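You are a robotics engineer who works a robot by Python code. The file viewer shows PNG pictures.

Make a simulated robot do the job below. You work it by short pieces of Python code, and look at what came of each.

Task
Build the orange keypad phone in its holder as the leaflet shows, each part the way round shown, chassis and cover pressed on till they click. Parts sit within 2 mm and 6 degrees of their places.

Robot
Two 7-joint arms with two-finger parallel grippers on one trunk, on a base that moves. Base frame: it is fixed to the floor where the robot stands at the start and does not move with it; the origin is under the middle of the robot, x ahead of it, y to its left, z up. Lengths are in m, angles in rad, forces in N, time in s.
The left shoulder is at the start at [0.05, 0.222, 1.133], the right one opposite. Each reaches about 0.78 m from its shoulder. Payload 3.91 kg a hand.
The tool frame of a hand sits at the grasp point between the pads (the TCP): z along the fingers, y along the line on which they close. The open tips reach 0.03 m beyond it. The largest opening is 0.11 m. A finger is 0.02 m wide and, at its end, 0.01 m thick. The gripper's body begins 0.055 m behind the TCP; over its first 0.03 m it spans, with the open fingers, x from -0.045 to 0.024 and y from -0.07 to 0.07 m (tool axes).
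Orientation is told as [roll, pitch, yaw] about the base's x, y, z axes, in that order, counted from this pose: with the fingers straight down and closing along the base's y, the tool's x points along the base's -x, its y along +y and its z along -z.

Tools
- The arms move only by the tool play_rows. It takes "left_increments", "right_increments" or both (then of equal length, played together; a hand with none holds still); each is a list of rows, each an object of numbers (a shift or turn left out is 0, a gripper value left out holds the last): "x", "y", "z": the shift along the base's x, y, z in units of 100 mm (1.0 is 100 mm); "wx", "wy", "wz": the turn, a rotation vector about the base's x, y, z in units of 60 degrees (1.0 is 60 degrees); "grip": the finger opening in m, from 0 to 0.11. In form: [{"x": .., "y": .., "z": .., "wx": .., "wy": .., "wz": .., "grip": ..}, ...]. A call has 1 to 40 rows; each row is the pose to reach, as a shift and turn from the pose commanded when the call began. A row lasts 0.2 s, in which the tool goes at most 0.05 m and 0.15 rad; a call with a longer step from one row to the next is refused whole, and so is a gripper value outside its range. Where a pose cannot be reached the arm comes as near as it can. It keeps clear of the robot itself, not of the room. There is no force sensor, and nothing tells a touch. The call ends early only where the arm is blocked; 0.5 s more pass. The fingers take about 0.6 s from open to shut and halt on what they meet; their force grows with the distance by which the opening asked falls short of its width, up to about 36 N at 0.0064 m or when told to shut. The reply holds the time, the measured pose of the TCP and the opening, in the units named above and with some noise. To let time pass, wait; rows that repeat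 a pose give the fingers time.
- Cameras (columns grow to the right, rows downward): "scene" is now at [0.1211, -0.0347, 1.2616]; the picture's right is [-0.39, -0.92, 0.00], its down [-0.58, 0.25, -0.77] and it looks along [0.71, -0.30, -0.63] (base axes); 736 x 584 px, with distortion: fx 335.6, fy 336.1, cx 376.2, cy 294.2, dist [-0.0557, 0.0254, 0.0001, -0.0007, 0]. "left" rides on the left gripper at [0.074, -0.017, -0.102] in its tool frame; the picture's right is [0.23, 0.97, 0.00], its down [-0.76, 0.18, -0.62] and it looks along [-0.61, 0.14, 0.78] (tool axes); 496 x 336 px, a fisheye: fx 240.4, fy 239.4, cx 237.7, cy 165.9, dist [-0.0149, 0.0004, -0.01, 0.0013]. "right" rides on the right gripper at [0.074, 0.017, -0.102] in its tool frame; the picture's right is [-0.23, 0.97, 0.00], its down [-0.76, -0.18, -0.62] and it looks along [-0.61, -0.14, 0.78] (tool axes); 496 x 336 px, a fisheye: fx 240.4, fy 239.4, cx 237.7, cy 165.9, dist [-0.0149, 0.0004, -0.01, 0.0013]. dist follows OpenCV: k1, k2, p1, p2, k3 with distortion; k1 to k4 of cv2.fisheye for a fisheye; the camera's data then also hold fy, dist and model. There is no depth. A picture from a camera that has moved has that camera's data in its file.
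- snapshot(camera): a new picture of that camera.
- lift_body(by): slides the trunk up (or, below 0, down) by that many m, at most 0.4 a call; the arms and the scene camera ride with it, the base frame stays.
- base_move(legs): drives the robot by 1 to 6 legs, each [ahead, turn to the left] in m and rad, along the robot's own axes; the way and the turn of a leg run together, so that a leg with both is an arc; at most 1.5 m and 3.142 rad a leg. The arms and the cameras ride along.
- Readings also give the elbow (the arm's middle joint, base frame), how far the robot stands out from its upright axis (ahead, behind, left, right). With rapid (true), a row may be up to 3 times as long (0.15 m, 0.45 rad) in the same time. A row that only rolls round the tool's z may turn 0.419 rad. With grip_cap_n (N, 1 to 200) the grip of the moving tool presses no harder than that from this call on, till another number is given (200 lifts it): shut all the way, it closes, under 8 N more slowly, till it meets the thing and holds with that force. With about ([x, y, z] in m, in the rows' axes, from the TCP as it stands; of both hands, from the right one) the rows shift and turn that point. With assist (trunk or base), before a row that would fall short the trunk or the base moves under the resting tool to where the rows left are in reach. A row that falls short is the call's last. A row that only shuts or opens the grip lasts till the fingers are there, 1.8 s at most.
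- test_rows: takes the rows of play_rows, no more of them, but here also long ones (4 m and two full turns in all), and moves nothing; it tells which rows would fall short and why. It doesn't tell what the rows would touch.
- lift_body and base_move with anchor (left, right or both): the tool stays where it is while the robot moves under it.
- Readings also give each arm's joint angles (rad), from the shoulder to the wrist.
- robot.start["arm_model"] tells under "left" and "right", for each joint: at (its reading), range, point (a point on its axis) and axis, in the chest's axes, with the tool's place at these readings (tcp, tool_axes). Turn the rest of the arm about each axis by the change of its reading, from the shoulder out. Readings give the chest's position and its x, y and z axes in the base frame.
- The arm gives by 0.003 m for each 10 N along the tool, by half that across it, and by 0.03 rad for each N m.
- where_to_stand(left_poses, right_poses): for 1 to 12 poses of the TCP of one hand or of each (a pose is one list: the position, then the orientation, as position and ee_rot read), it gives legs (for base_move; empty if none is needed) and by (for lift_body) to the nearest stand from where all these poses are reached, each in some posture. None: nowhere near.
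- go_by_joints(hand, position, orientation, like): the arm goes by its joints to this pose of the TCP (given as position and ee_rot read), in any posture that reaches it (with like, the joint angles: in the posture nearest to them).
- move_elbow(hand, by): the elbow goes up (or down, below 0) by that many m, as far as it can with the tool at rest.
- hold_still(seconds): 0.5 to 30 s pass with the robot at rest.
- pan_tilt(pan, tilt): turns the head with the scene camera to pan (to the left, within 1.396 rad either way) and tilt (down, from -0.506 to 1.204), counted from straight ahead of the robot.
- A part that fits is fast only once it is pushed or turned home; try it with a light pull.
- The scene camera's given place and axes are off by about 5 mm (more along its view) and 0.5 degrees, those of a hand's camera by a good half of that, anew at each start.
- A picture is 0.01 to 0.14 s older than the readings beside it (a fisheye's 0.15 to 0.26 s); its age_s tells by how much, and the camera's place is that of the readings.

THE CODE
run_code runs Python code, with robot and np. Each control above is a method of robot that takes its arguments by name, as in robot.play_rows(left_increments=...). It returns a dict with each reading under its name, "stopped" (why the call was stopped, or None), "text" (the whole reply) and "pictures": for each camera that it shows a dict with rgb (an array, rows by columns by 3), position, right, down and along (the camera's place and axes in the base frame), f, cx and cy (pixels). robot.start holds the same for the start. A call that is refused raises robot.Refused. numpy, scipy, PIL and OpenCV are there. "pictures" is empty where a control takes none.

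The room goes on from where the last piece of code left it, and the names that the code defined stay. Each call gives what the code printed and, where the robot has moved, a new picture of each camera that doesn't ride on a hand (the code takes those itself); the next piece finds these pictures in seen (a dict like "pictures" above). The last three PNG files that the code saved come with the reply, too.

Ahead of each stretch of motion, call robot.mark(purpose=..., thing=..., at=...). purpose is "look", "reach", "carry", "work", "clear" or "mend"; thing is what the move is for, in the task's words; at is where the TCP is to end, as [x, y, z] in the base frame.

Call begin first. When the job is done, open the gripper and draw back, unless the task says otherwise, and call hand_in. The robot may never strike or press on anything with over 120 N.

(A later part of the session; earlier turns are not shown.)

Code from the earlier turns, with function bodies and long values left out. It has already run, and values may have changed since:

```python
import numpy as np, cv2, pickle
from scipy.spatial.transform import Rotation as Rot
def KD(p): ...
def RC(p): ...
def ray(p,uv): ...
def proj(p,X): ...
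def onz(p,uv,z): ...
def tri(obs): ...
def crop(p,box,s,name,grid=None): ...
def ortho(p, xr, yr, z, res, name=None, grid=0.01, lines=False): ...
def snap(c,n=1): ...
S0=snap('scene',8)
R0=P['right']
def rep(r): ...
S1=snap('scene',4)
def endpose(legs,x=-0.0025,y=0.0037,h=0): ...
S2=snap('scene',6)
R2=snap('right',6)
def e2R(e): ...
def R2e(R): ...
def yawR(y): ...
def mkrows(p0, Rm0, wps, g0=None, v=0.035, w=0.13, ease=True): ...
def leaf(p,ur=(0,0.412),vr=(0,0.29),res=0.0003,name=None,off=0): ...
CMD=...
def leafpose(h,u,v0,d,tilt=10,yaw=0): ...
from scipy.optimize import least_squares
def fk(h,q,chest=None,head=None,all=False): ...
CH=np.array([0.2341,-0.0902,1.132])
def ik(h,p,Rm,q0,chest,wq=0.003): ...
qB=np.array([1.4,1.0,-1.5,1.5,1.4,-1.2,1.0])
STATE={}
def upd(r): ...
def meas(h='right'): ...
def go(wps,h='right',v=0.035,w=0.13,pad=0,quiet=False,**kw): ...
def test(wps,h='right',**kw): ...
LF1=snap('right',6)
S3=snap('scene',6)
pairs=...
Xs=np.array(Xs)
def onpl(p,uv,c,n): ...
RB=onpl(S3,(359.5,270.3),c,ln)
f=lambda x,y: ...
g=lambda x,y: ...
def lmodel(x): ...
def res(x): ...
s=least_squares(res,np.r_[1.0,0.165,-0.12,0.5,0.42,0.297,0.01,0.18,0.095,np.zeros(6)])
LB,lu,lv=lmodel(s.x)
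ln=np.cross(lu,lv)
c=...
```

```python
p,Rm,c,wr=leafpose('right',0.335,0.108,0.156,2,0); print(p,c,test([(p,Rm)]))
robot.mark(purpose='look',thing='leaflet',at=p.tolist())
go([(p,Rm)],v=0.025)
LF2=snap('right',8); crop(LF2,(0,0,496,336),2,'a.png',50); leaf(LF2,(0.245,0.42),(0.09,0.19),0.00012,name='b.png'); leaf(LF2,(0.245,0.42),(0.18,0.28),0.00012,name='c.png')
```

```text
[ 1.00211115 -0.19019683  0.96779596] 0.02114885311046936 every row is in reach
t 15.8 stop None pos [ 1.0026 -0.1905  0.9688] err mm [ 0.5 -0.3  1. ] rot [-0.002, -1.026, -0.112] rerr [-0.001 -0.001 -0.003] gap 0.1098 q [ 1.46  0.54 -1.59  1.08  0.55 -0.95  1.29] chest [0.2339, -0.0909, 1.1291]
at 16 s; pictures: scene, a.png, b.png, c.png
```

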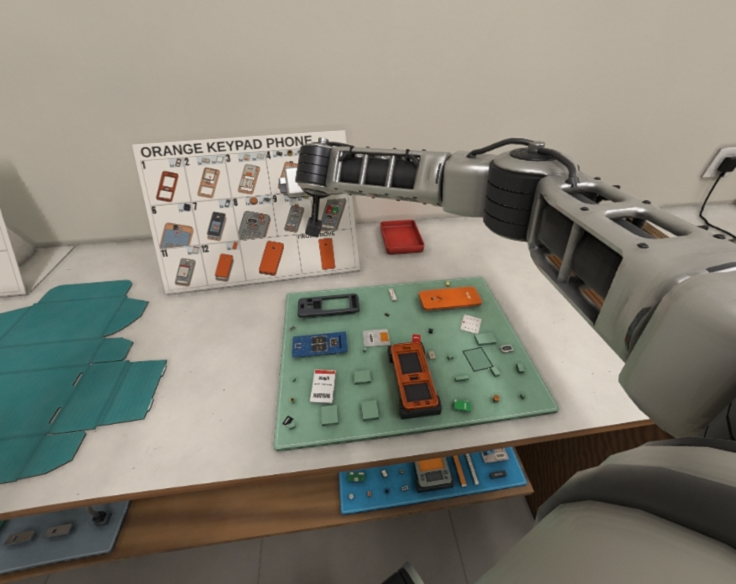

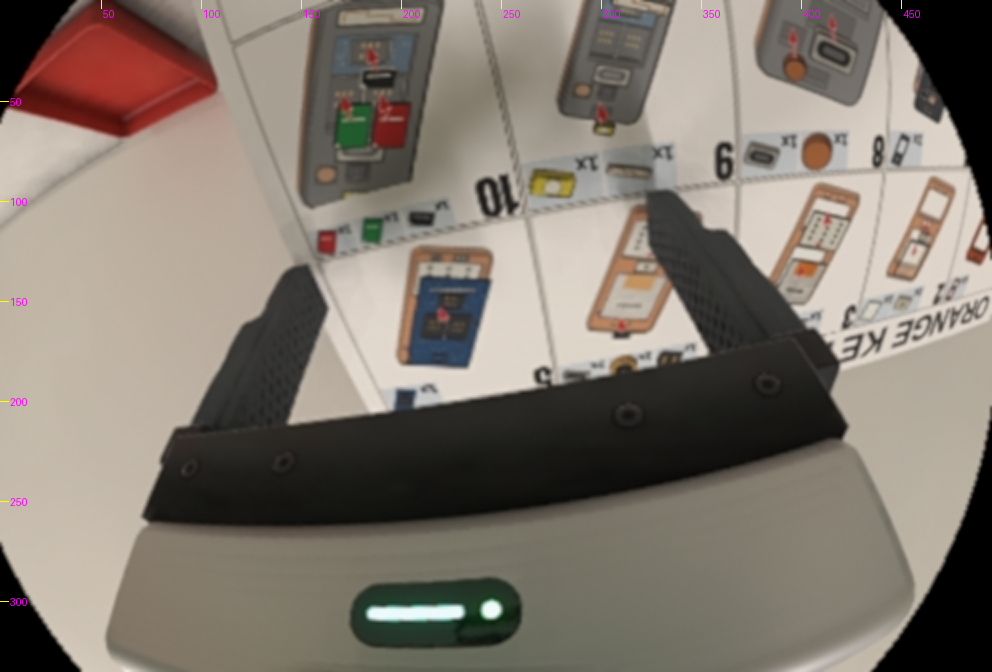

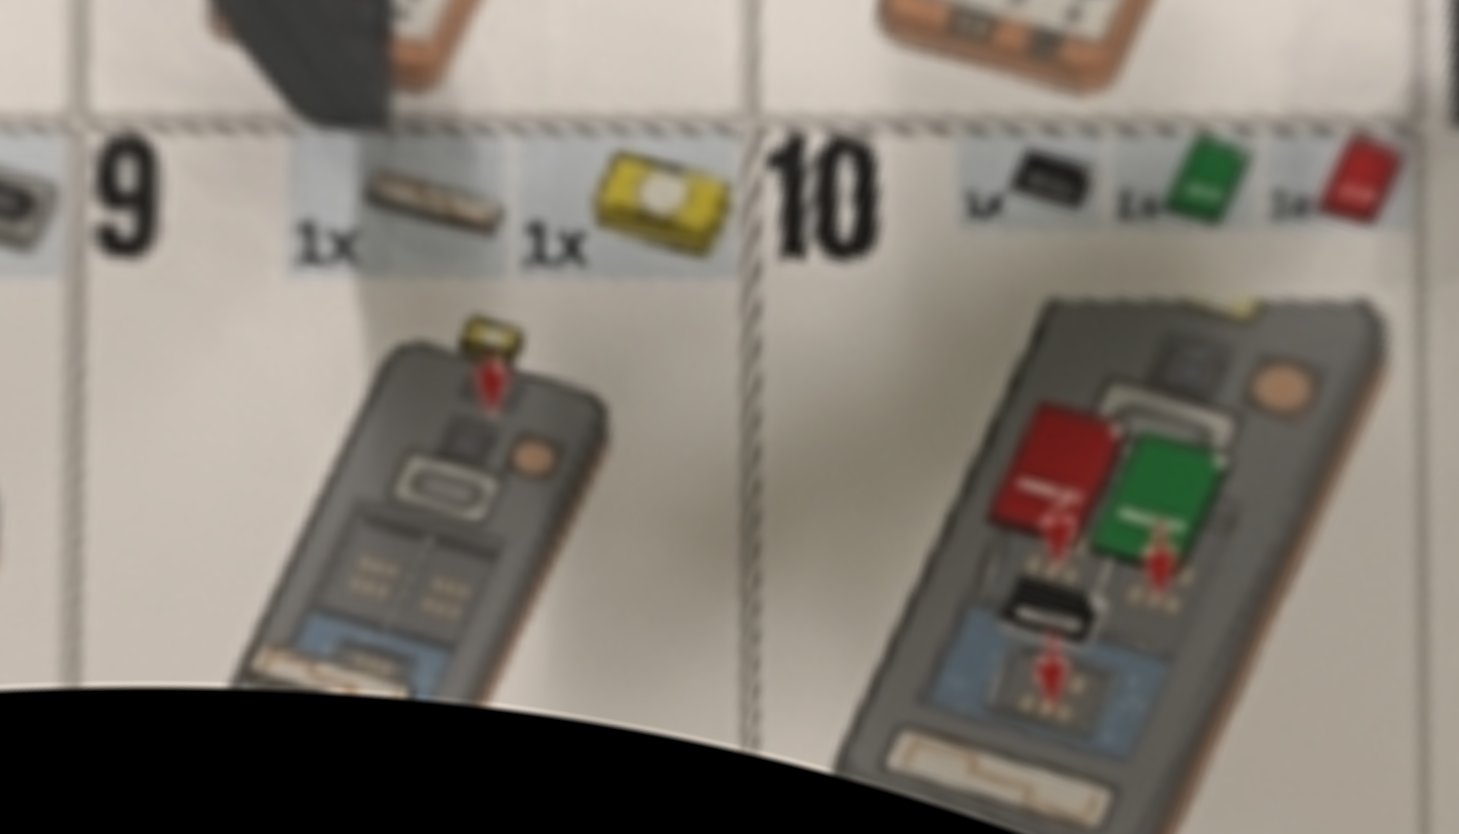

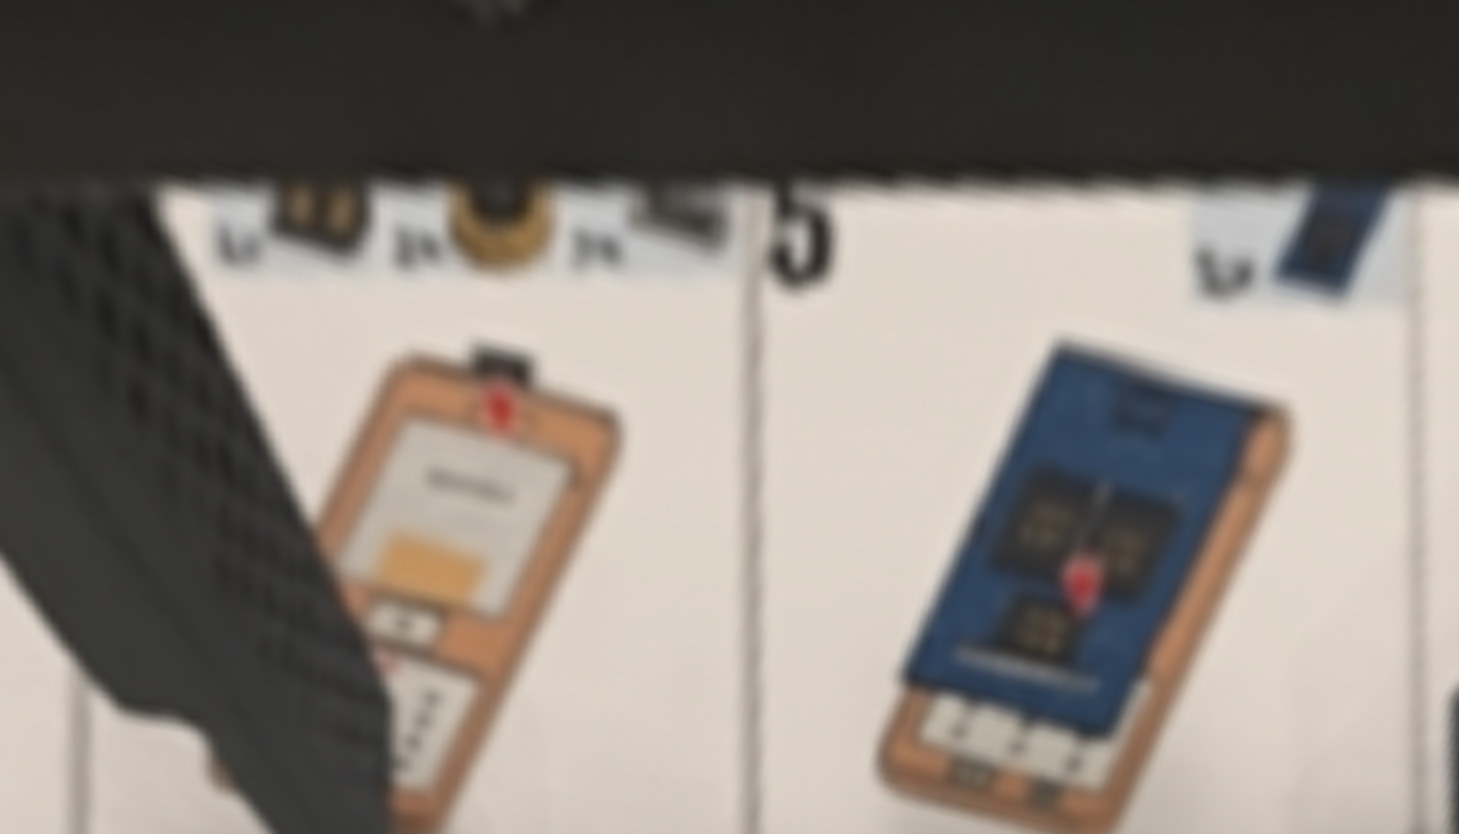

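```python
p,Rm,c,wr=leafpose('right',0.25,0.17,0.15,-4,0); print(p,c,test([(p,Rm)]))
robot.mark(purpose='look',thing='leaflet',at=p.tolist())
go([(p,Rm)],v=0.03)
LF3=snap('right',8); crop(LF3,(0,0,496,336),2,'a.png',50); leaf(LF3,(0.24,0.345),(0.18,0.28),0.0001,name='b.png'); leaf(LF3,(0.085,0.255),(0.18,0.28),0.00012,name='c.png')
```

```text
[ 1.0450888  -0.10946037  1.03202435] 0.022785959685327126 every row is in reach
t 17.8 stop None pos [ 1.045  -0.1122  1.0321] err mm [-0.1 -2.7  0.1] rot [-0.009, -1.125, -0.103] rerr [-0.003  0.005 -0.   ] gap 0.1098 q [ 1.54  0.14 -1.53  0.53  0.56 -0.83  1.14] chest [0.2339, -0.0909, 1.1291]
at 18 s; pictures: scene, a.png, b.png, c.png
```

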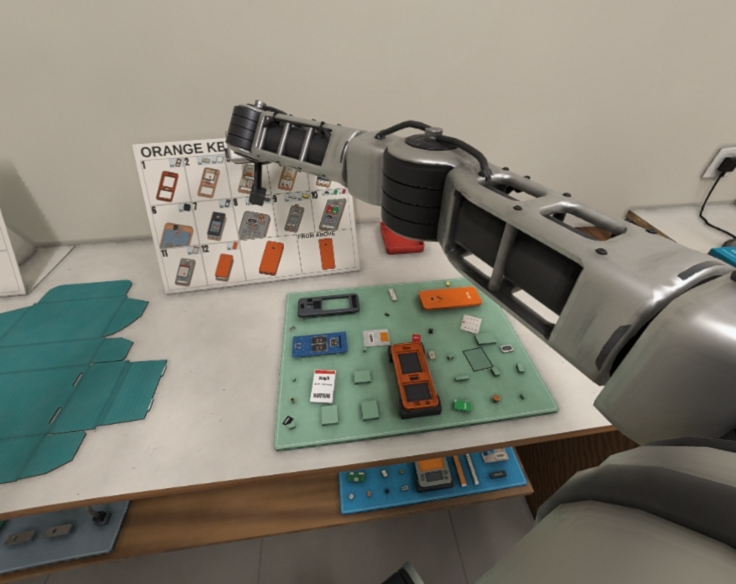

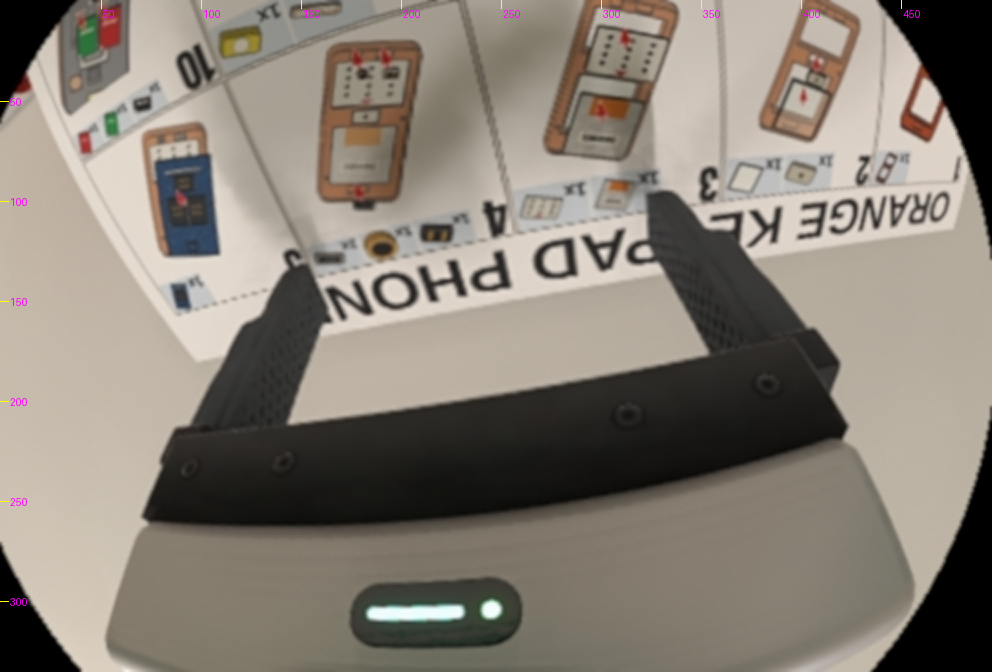

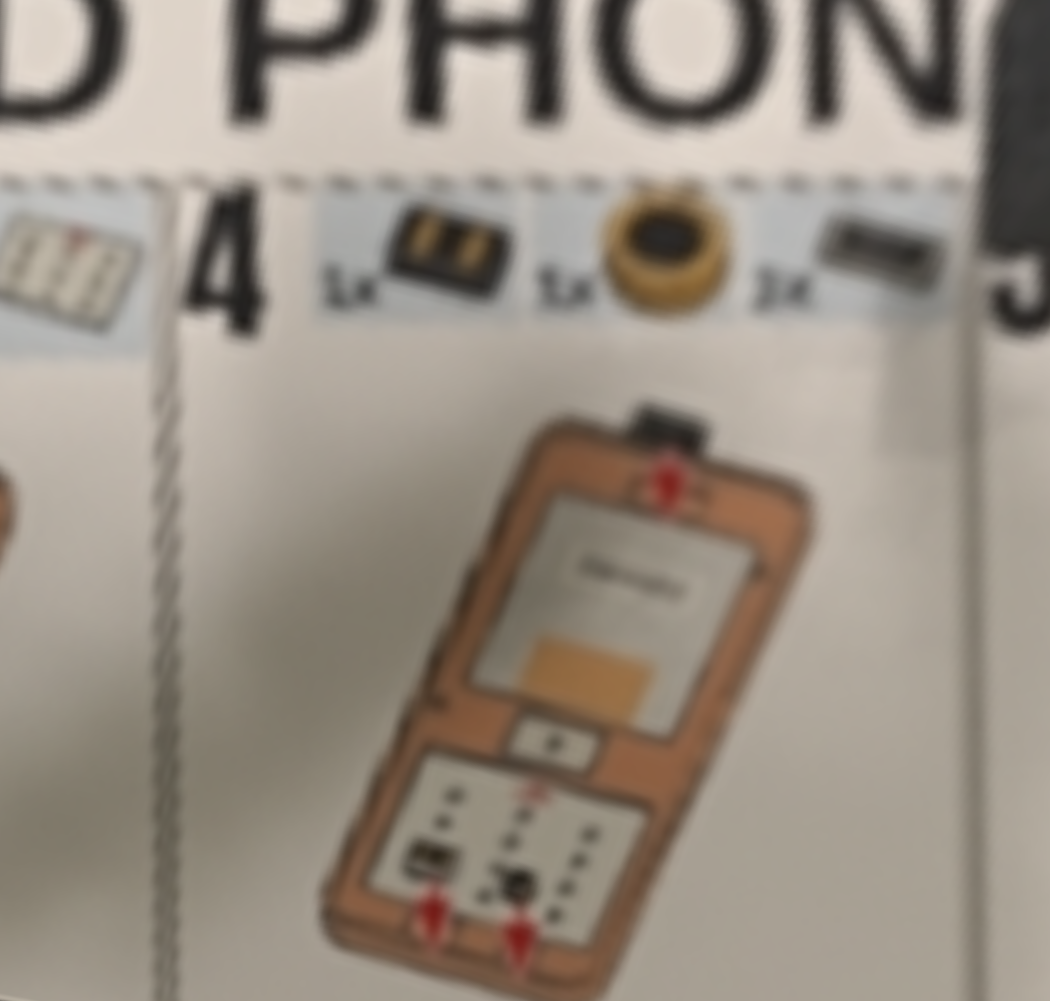

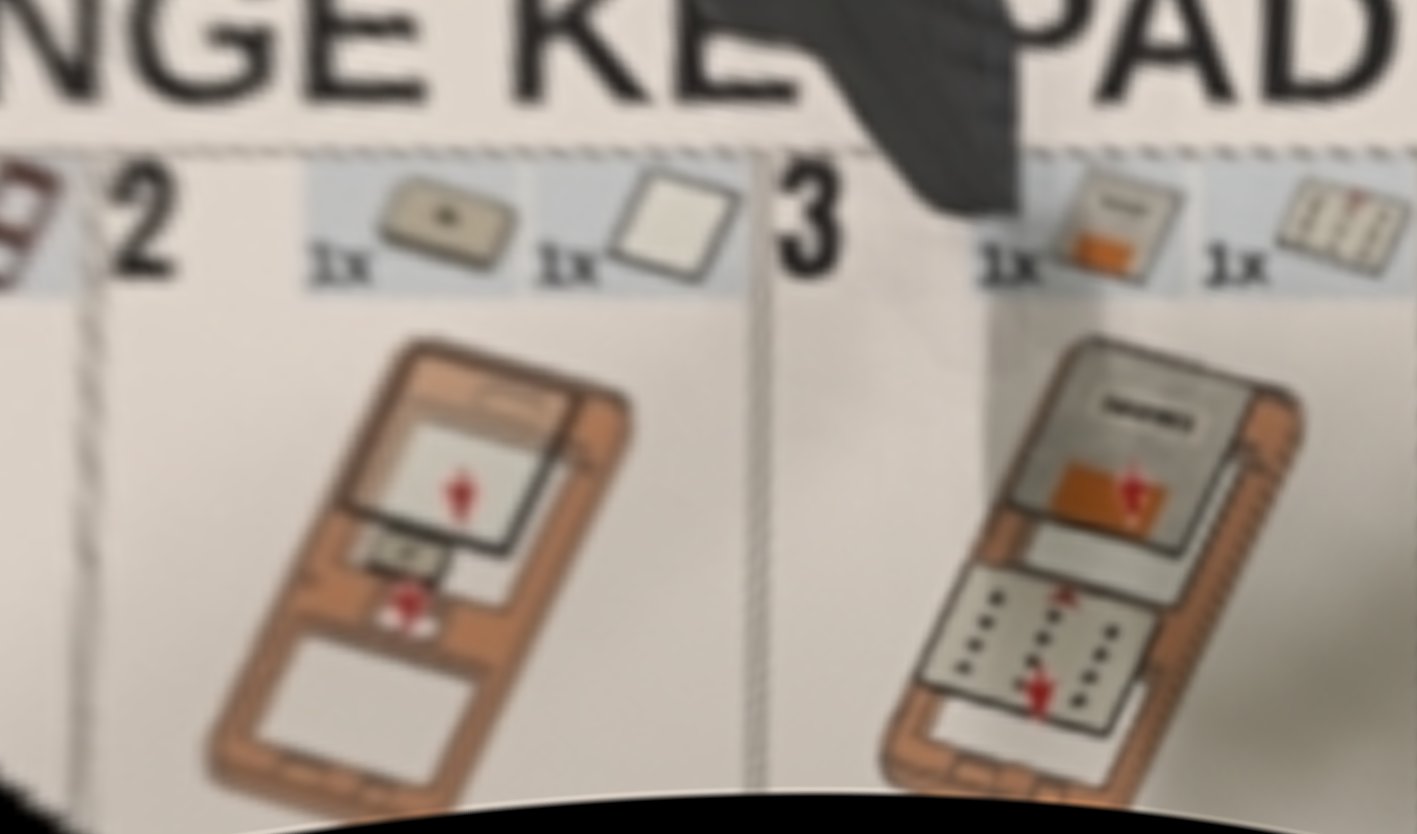

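```python
p,Rm,c,wr=leafpose('right',0.205,0.115,0.175,3,18); print(p,c,test([(p,Rm)]),ik('right',p,Rm,qB,CH))
robot.mark(purpose='look',thing='leaflet',at=p.tolist())
go([(p,Rm)],v=0.03)
LF4=snap('right',8); crop(LF4,(0,0,496,336),2,'a.png',50); leaf(LF4,(0.0,0.175),(0.09,0.19),0.00012,name='b.png'); leaf(LF4,(0.16,0.335),(0.09,0.19),0.00012,name='c.png')
```

```text
[ 1.00737596 -0.02626594  0.98095771] 0.020112139790763782 every row is in reach (array([ 1.49336474,  0.18259931, -1.62881476,  0.71487263,  0.78814061,
       -0.65347036,  1.13567379]), np.float64(3.873894037898801e-05))
t 19.2 stop None pos [ 1.0087 -0.0244  0.982 ] err mm [1.3 1.9 1. ] rot [0.282, -1.011, -0.073] rerr [-0.003 -0.001  0.002] gap 0.1098 q [ 1.43  0.17 -1.46  0.69  0.68 -0.68  1.06] chest [0.2336, -0.0917, 1.135]
at 19 s; pictures: scene, a.png, b.png, c.png
```

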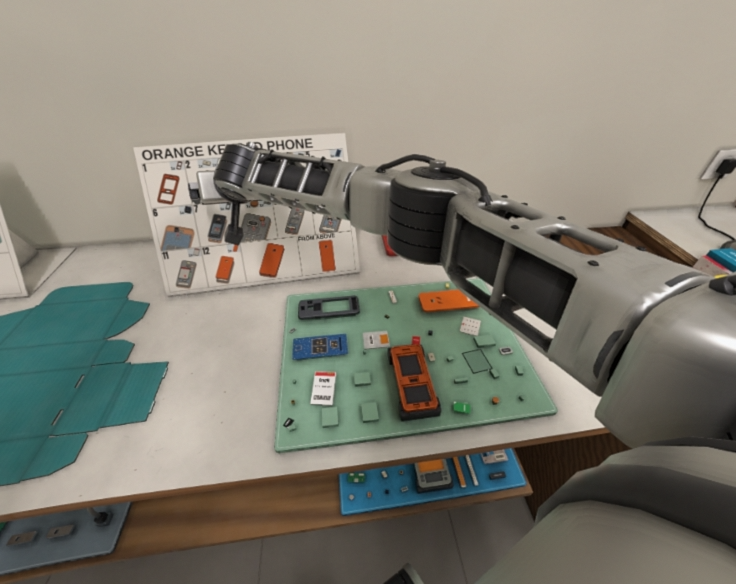

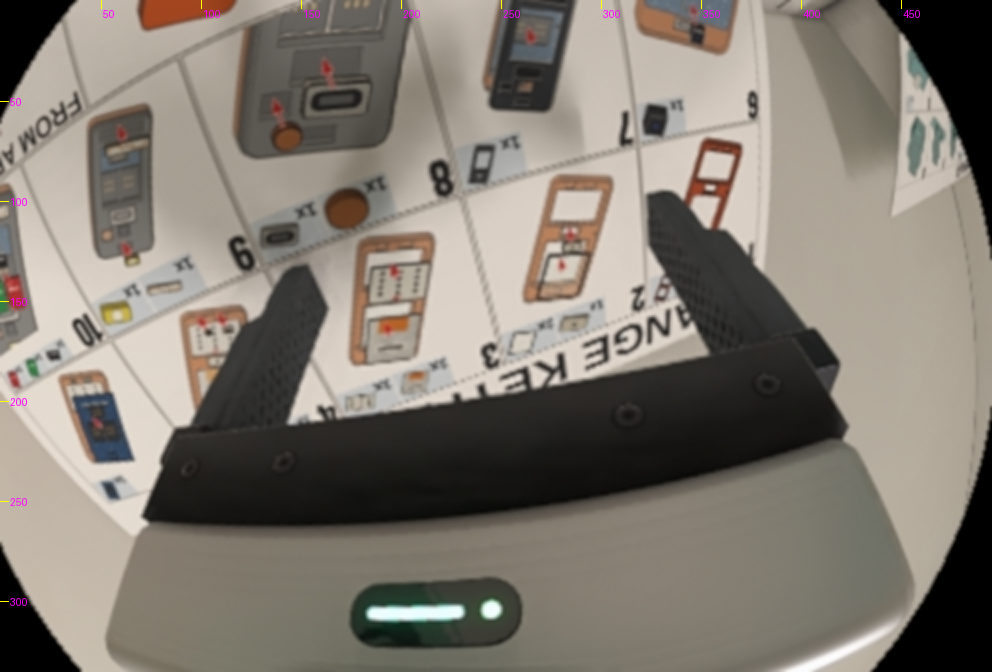

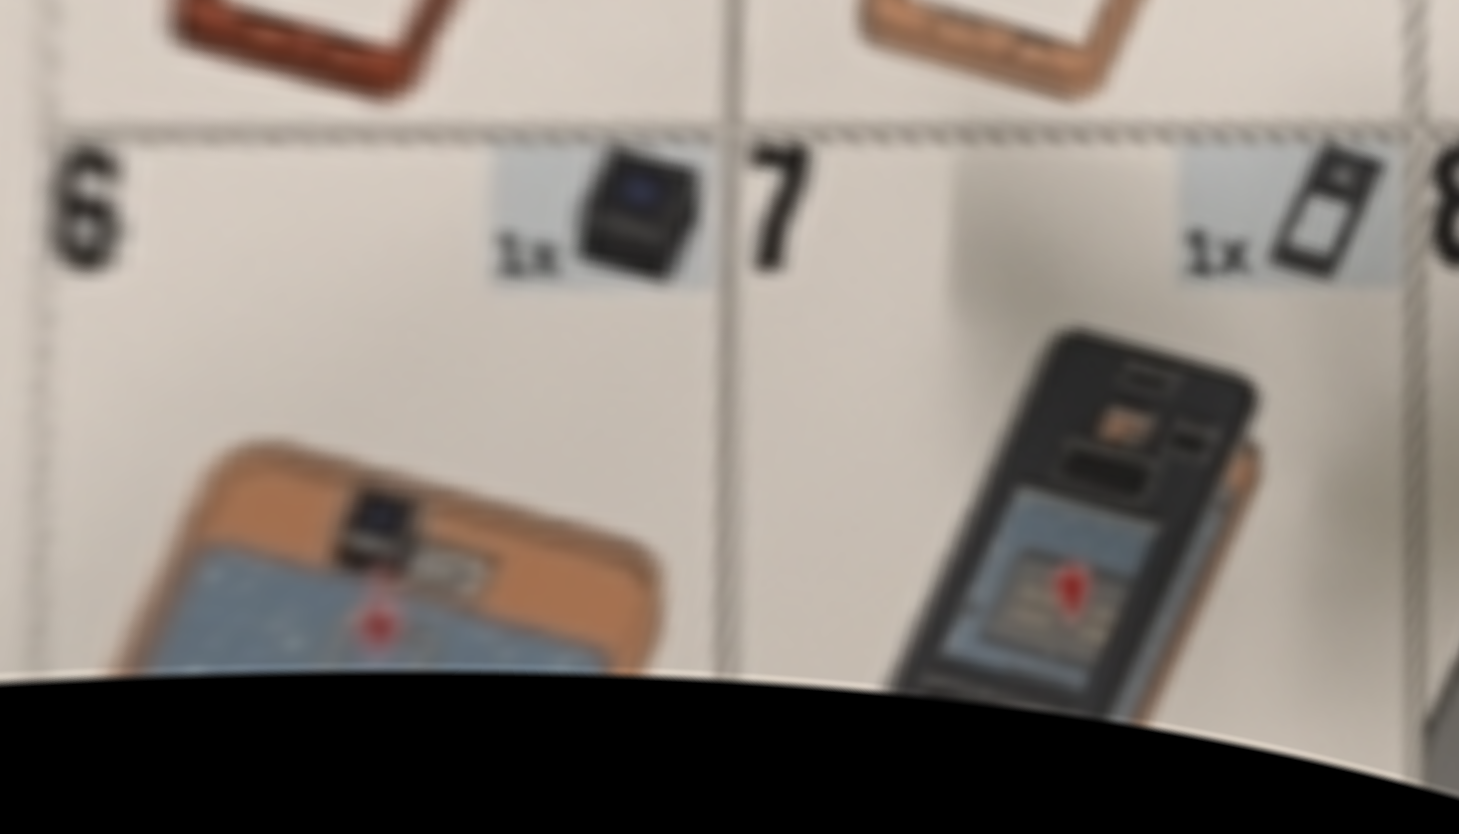

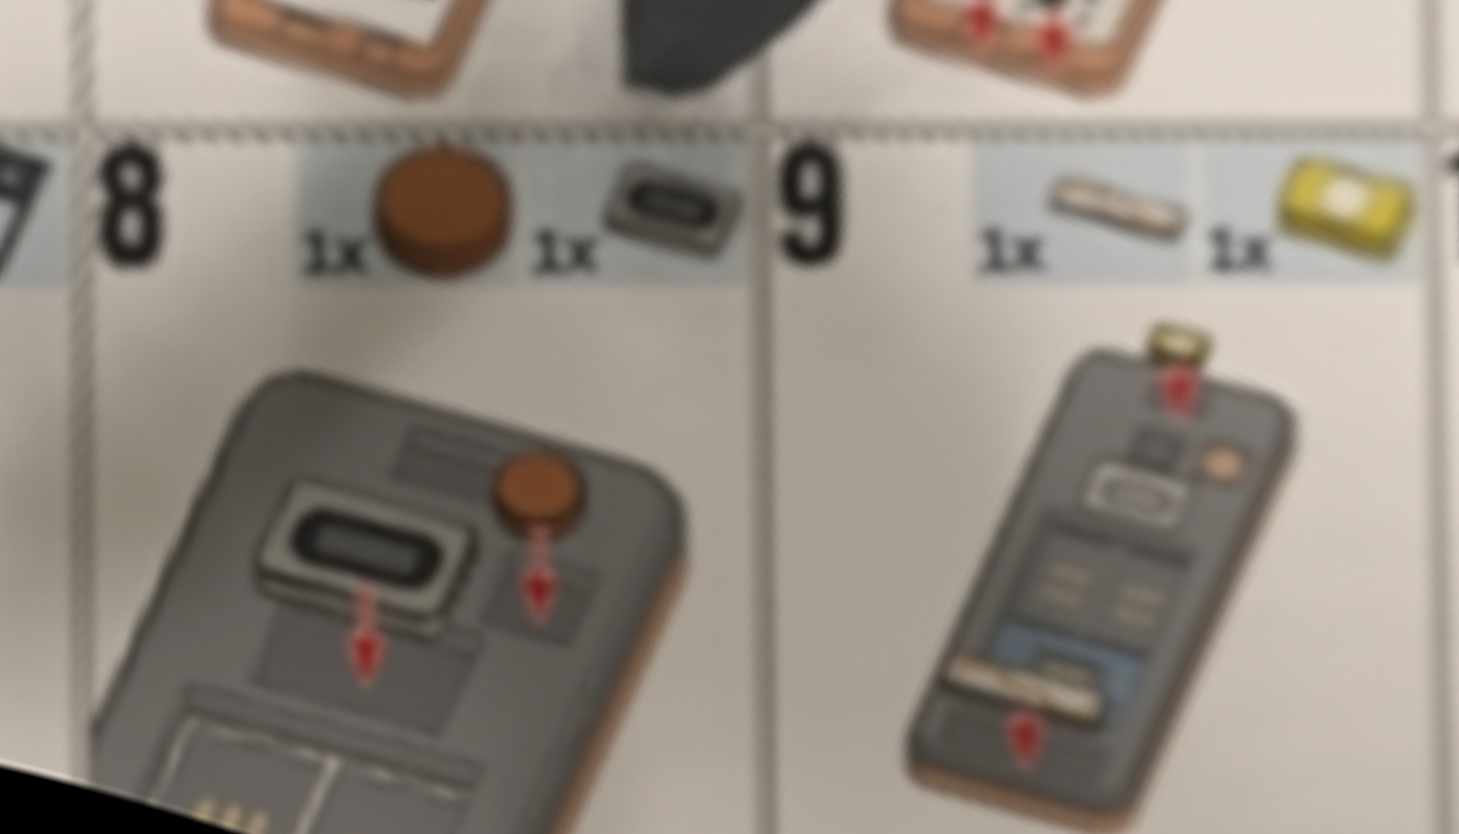

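```python
for p,tp,e in [(R0,[0.3731,-0.3159,1.0632],[0.001,0.001,-0.003]),(R2,[0.6734,-0.306,1.0626],[0,0,0.243]),(LF1,[0.9365,-0.1692,1.0108],[-0.005,-0.996,-0.121]),(LF2,[1.0026,-0.1905,0.9688],[-0.002,-1.026,-0.112]),(LF3,[1.045,-0.1122,1.0321],[-0.009,-1.125,-0.103]),(LF4,[1.0087,-0.0244,0.982],[0.282,-1.011,-0.073])]:
    Rm=e2R(e); print((Rm.T@(p['position']-np.array(tp))*1000).round(1),(Rm.T@RC(p)).T.round(4).ravel(), np.std([q['position'] for q in p.get('all',[p])],0).round(5))
r=robot.snapshot(camera='right'); print(r['text'],r['taken'])
print(STATE['text'])
pickle.dump(dict(S0=S0,S1=S1,S2=S2,S3=S3,R0=R0,R2=R2,LF1=LF1,LF2=LF2,LF3=LF3,LF4=LF4),open('views0.pkl','wb'))
```

```text
[  72.3   17.  -103.4] [-0.2253  0.9743  0.0011 -0.7614 -0.1754 -0.6241 -0.6079 -0.1414  0.7813] [0. 0. 0.]
[  74.4   15.4 -103. ] [-0.2277  0.9737  0.0014 -0.7612 -0.1771 -0.6239 -0.6073 -0.1431  0.7815] [0. 0. 0.]
[  73.7   16.3 -100.5] [-0.2261  0.9741  0.001  -0.7618 -0.1762 -0.6234 -0.6071 -0.1417  0.7819] [0. 0. 0.]
[  73.9   15.8 -101.6] [-0.2282  0.9736 -0.0014 -0.7618 -0.1795 -0.6224 -0.6063 -0.141   0.7827] [0. 0. 0.]
[  73.1   16.9 -103.1] [-2.277e-01  9.737e-01  1.000e-04 -7.607e-01 -1.778e-01 -6.242e-01
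 -6.078e-01 -1.422e-01  7.813e-01] [0. 0. 0.]
[  75.    16.3 -103.4] [-2.275e-01  9.738e-01 -7.000e-04 -7.600e-01 -1.781e-01 -6.250e-01
 -6.088e-01 -1.417e-01  7.806e-01] [0. 0. 0.]
taken 
t: 19.2
left_position: [0.4689, 0.2423, 1.1284]
left_ee_rot: [0.0, -0.006, 0.604]
left_finger_gap: 0.1099
left_joint angles: [2.066, 1.168, -1.426, 2.122, -1.065, 1.958, -1.712]
left_elbow: [0.2768, 0.4229, 1.2004]
right_position: [1.0087, -0.0244, 0.982]
right_ee_rot: [0.282, -1.011, -0.073]
right_finger_gap: 0.1098
right_joint angles: [1.431, 0.166, -1.459, 0.693, 0.684, -0.684, 1.058]
right_elbow: [0.6288, -0.2514, 1.0962]
right joints allow a turn about the tool's z of: [2.967, -4.363]
trunk travel left (down, up): [-0.371, 0.112]
robot x, y, heading: [0.236, -0.0885, 0.246]
stands out: [0.802, 0.293, 0.552, 0.316]
chest position: [0.2336, -0.0917, 1.135]
chest axes: [[0.9704, 0.2415, 0.0], [-0.2415, 0.9704, 0.0], [0.0, 0.0, 1.0]]
head pan, tilt: [-0.548, 0.723]
at 19 s; pictures: none, as the robot has not moved
```

```python
VIEWS={}
def view(name,n=4,scene=False):
    p=snap('right',n); p.pop('all'); p['tcp'],p['R']=meas(); p['gap']=STATE['right_finger_gap']; p['q']=np.array(STATE['right_joint angles']); p['cmd']=(CMD['right'][0].copy(),CMD['right'][1].copy()); p['chest']=np.array(STATE['chest position']); p['caxes']=np.array(STATE['chest axes'])
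    VIEWS[name]=p
    print(name,'cam-tcp',(p['R'].T@(p['position']-p['tcp'])*1000).round(1))
    if scene:
        s=snap('scene',n); s.pop('all'); VIEWS[name+'_s']=s
    return p
w1=[(np.array([0.79,-0.13,1.05]),yawR(-0.16))]
print(test(w1))
robot.mark(purpose='reach',thing='the parts on the mat',at=[0.79,-0.13,0.92])
go(w1,v=0.04,w=0.14)
r=robot.lift_body(by=-0.13); upd(r); rep(r); print(r['right_joint angles'])
CMD['right'][0]=CMD['right'][0]+[0,0,-0.13]; CMD['left'][0]=CMD['left'][0]+[0,0,-0.13]
v=view('v1',scene=True); crop(v,(0,0,496,230),3,'a.png',50)
```

```text
every row is in reach
t 21.6 stop None pos [ 0.7902 -0.1298  1.0484] err mm [ 0.2  0.2 -1.6] rot [0.0, -0.001, -0.159] rerr [-0.    -0.001  0.001] gap 0.1098 q [ 1.63  0.51 -1.32  1.28  1.54 -1.86  1.17] chest [0.2336, -0.0913, 1.1359]
{'stopped': None, 't': 23.7, 'left_position': [0.4696, 0.2417, 1.0003], 'left_ee_rot': [0.0, -0.006, 0.604], 'left_finger_gap': 0.1099, 'left_elbow': [0.2757, 0.4234, 1.0707], 'right_position': [0.7904, -0.1297, 0.9192], 'right_ee_rot': [0.0, 0.001, -0.159], 'right_finger_gap': 0.1098, 'right_elbow': [0.6264, -0.3536, 1.0298], 'robot x, y, heading': [0.236, -0.0885, 0.246], 'stands out': [0.579, 0.293, 0.551, 0.419], 'chest position': [0.2339, -0.0906, 1.0029], 'head pan, tilt': [-0.548, 0.723]}
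[1.648, 0.508, -1.333, 1.269, 1.555, -1.854, 1.171]
v1 cam-tcp [  72.6   16.4 -101.5]
at 24 s; pictures: scene, a.png
```

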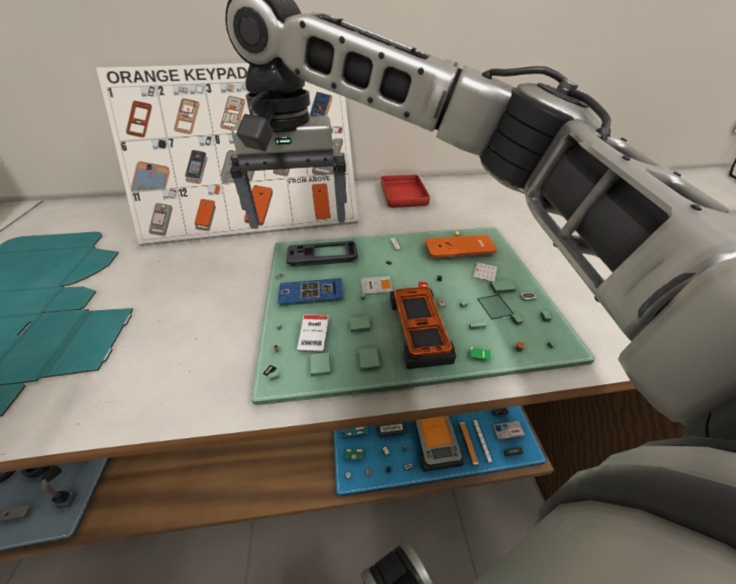

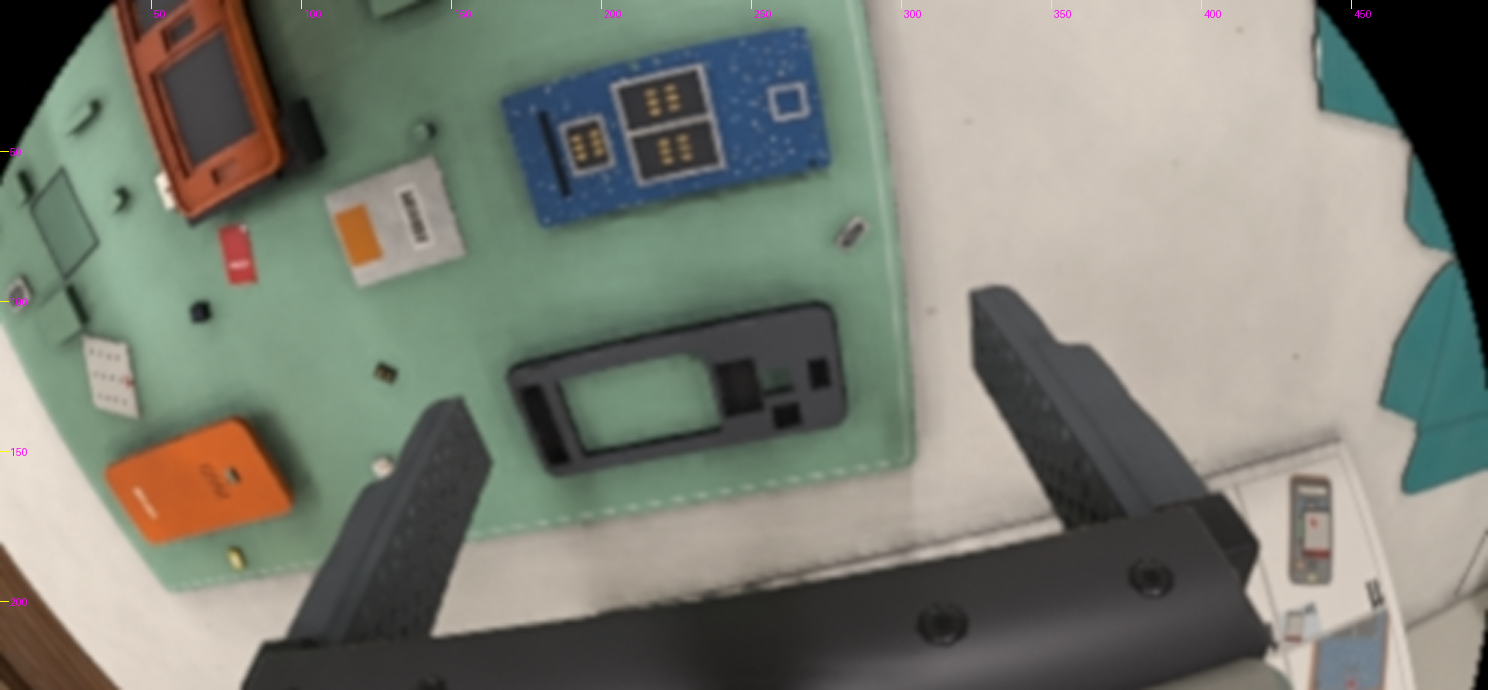

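```python
crop(VIEWS['v1_s'],(380,270,470,375),12,'a.png',10)
f3=lambda x,y:(x/3-.5,y/3-.5)
print(tri([(S2,g(610,383)),(v,f3(281,170)),(R2,f(705,168))]))
print(tri([(S2,g(718,551)),(v,f3(180,35)),(R2,f(682,62))]))
ortho(v,(0.66,0.9),(-0.35,-0.03),0.80,0.00025,'b.png',grid=0.02)
```

```text
(array([ 0.69454368, -0.24211851,  0.81474376]), [array([0.5, 2.7]), array([-2.6, -1.6]), array([0.4, 4.4])])
(array([ 0.62715807, -0.25702695,  0.80742734]), [array([1.9, 1.7]), array([-0.8,  0.3]), array([1.8, 2.4])])
at 24 s; pictures: a.png, b.png
```

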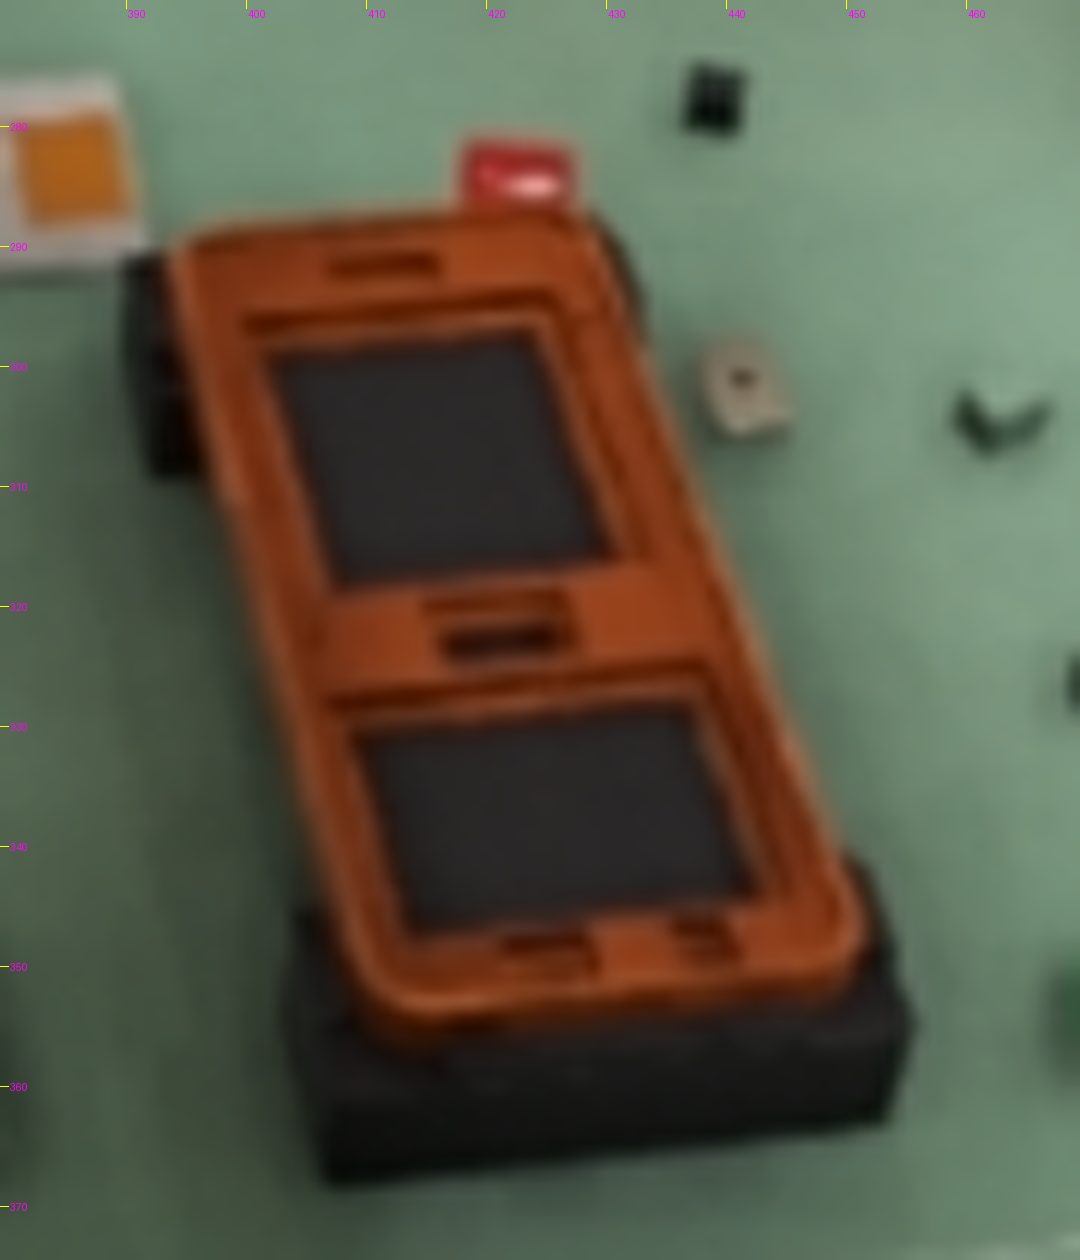

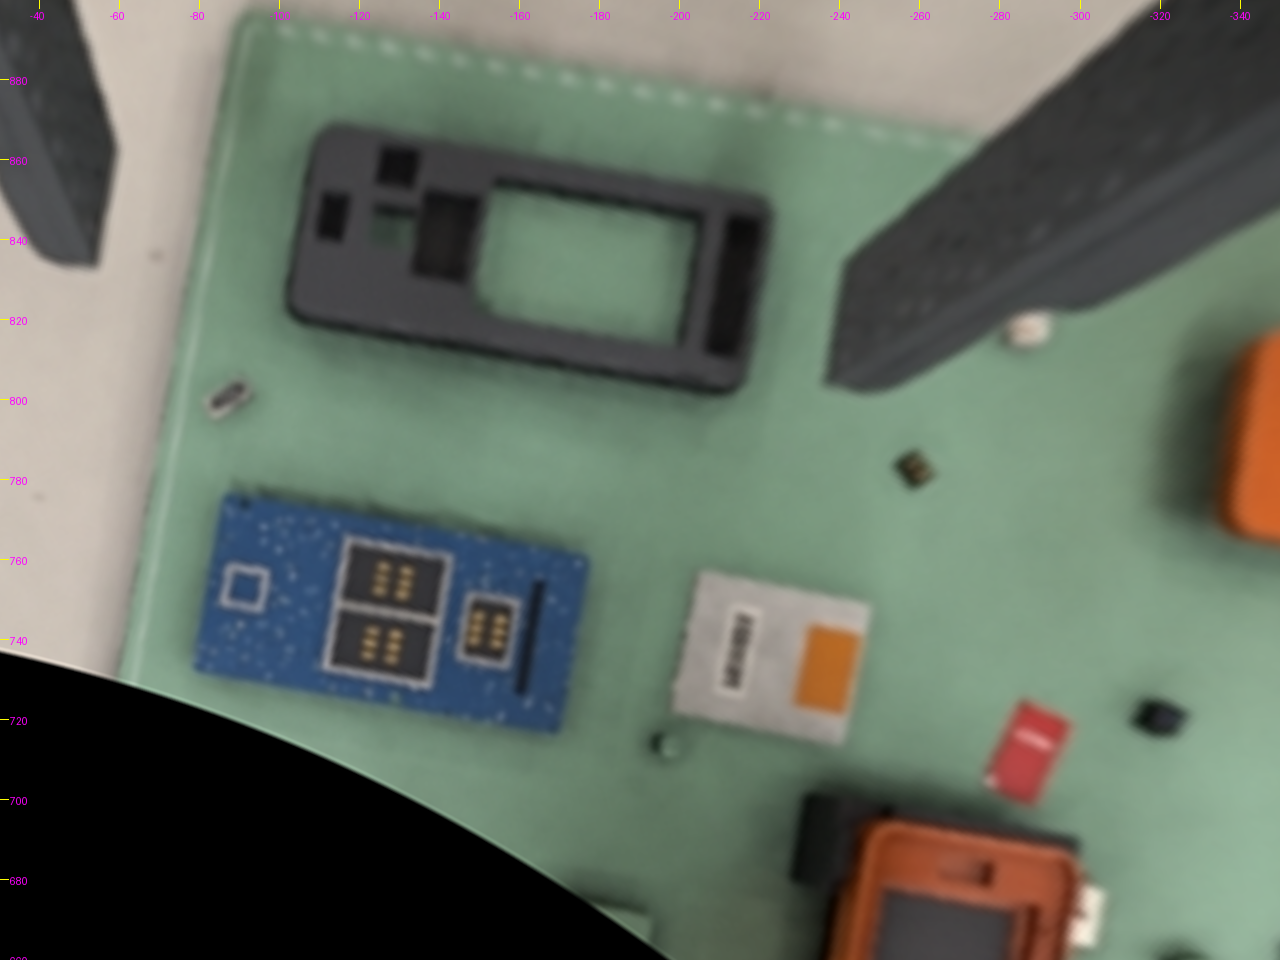

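```python
robot.mark(purpose='reach',thing='the shell in its holder, on the way to the navigation key',at=[0.645,-0.275,0.868])
go([(np.array([0.715,-0.245,0.875]),yawR(-0.16))],v=0.03)
v2=view('v2',scene=True)
go([(np.array([0.645,-0.275,0.868]),yawR(-0.16))],v=0.025)
v3=view('v3',scene=True)
crop(v2,(0,0,496,230),3,'a.png',50); crop(v3,(0,0,496,230),3,'b.png',50)
```

```text
t 25.3 stop None pos [ 0.716  -0.2448  0.8714] err mm [ 1.   0.2 -3.6] rot [0.002, -0.001, -0.159] rerr [ 0.002 -0.001  0.001] gap 0.1098 q [ 1.57  1.   -1.38  1.84  1.62 -1.76  1.24] chest [0.234, -0.0906, 1.0029]
v2 cam-tcp [  73.4   16.5 -103.8]
t 26.7 stop None pos [ 0.6451 -0.2756  0.8663] err mm [ 0.1 -0.6 -1.7] rot [0.0, -0.001, -0.159] rerr [-0.    -0.001  0.001] gap 0.1098 q [ 1.54  1.22 -1.34  2.15  1.68 -1.75  1.34] chest [0.234, -0.0906, 1.0029]
v3 cam-tcp [  73.3   17.7 -103.4]
at 27 s; pictures: scene, a.png, b.png
```

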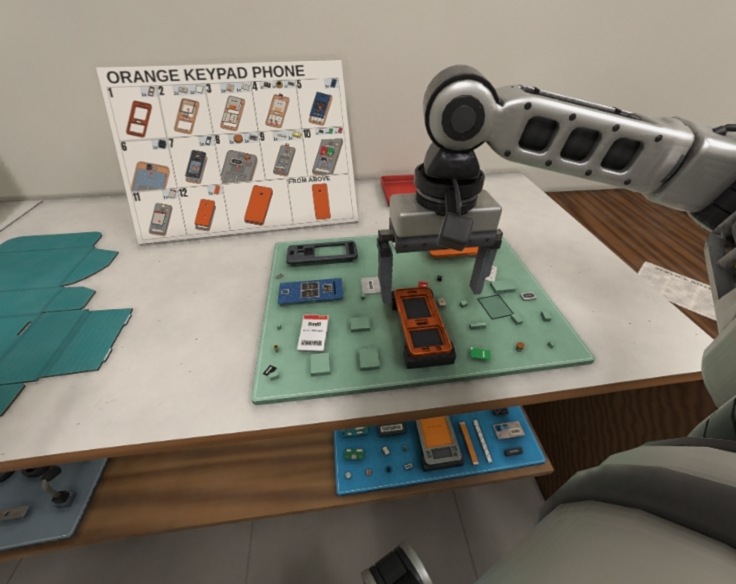

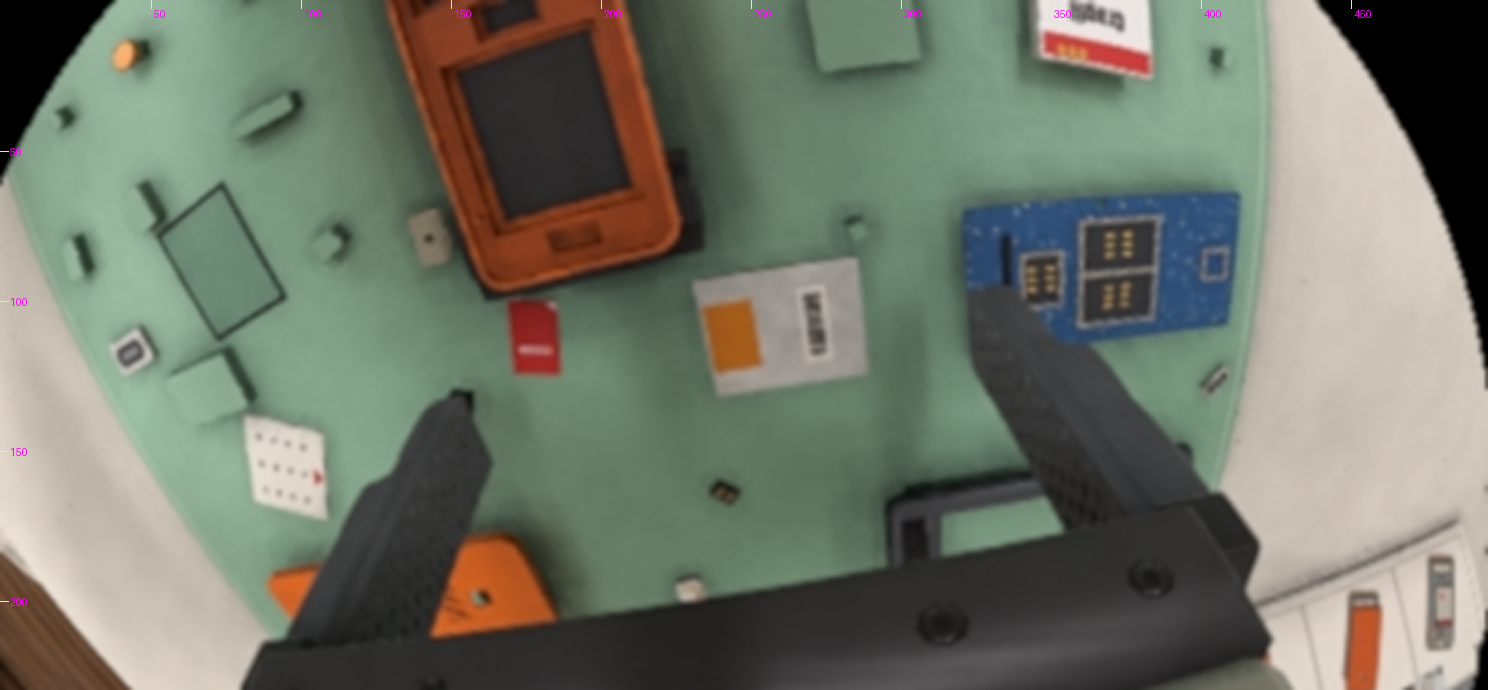

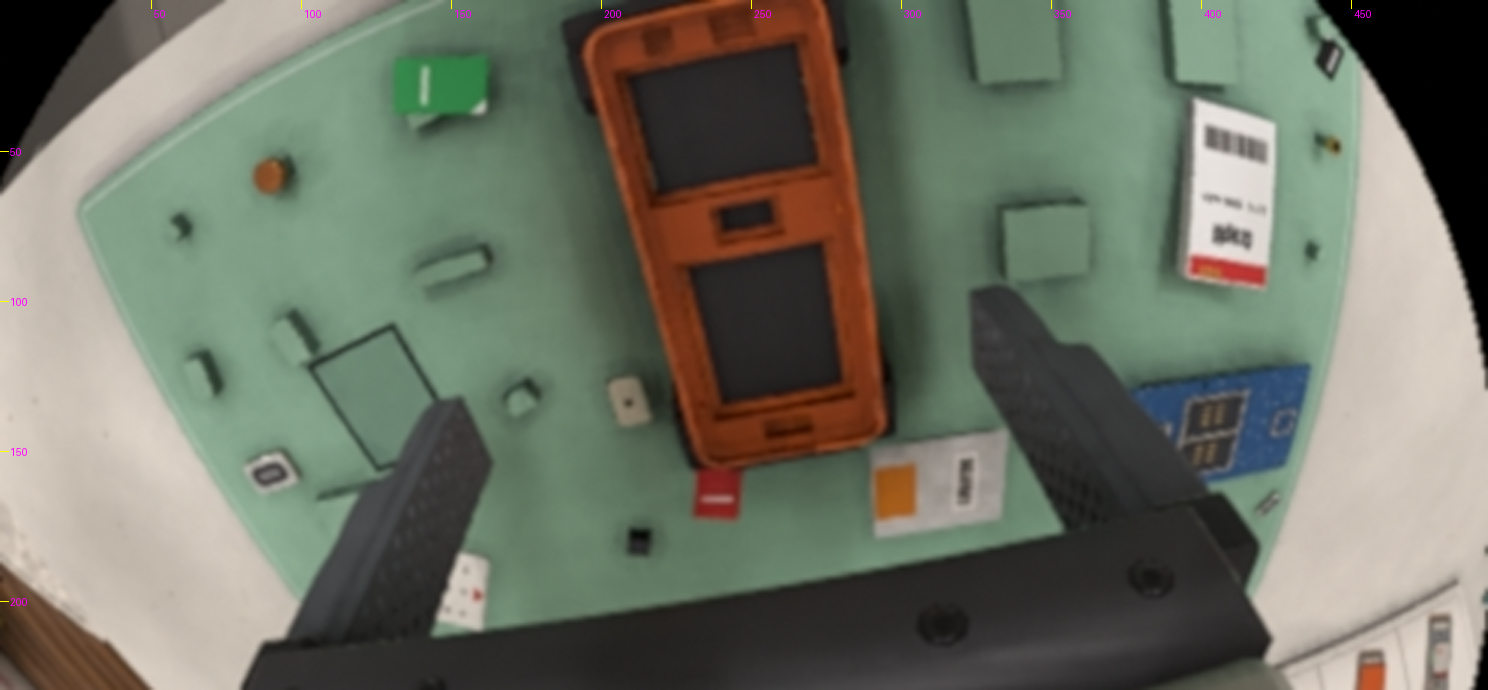

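```python
ortho(v2,(0.6,0.83),(-0.46,-0.05),0.80,0.00028,'a.png',grid=0.02)
ortho(v3,(0.53,0.76),(-0.46,-0.05),0.80,0.00028,'b.png',grid=0.02)
r=robot.snapshot(camera='right'); print(r['pictures']['right']['position'],v3['position'])
for k in('v1','v2','v3'):
    p=VIEWS[k]; hd=np.arctan2(p['caxes'][0][1],p['caxes'][0][0]); pt,Rt=fk('right',p['q'],p['chest'],hd); print(k,((pt-p['tcp'])*1000).round(1),hd)
```

```text
[ 0.5754 -0.2465  0.9696] [ 0.5754 -0.2465  0.9696]
v1 [ 0.7  0.3 -0.9] 0.24400854313628495
v2 [0.3 0.2 0.4] 0.24400854313628495
v3 [-0.1  1.2  0.1] 0.24400854313628495
at 27 s; pictures: a.png, b.png
```

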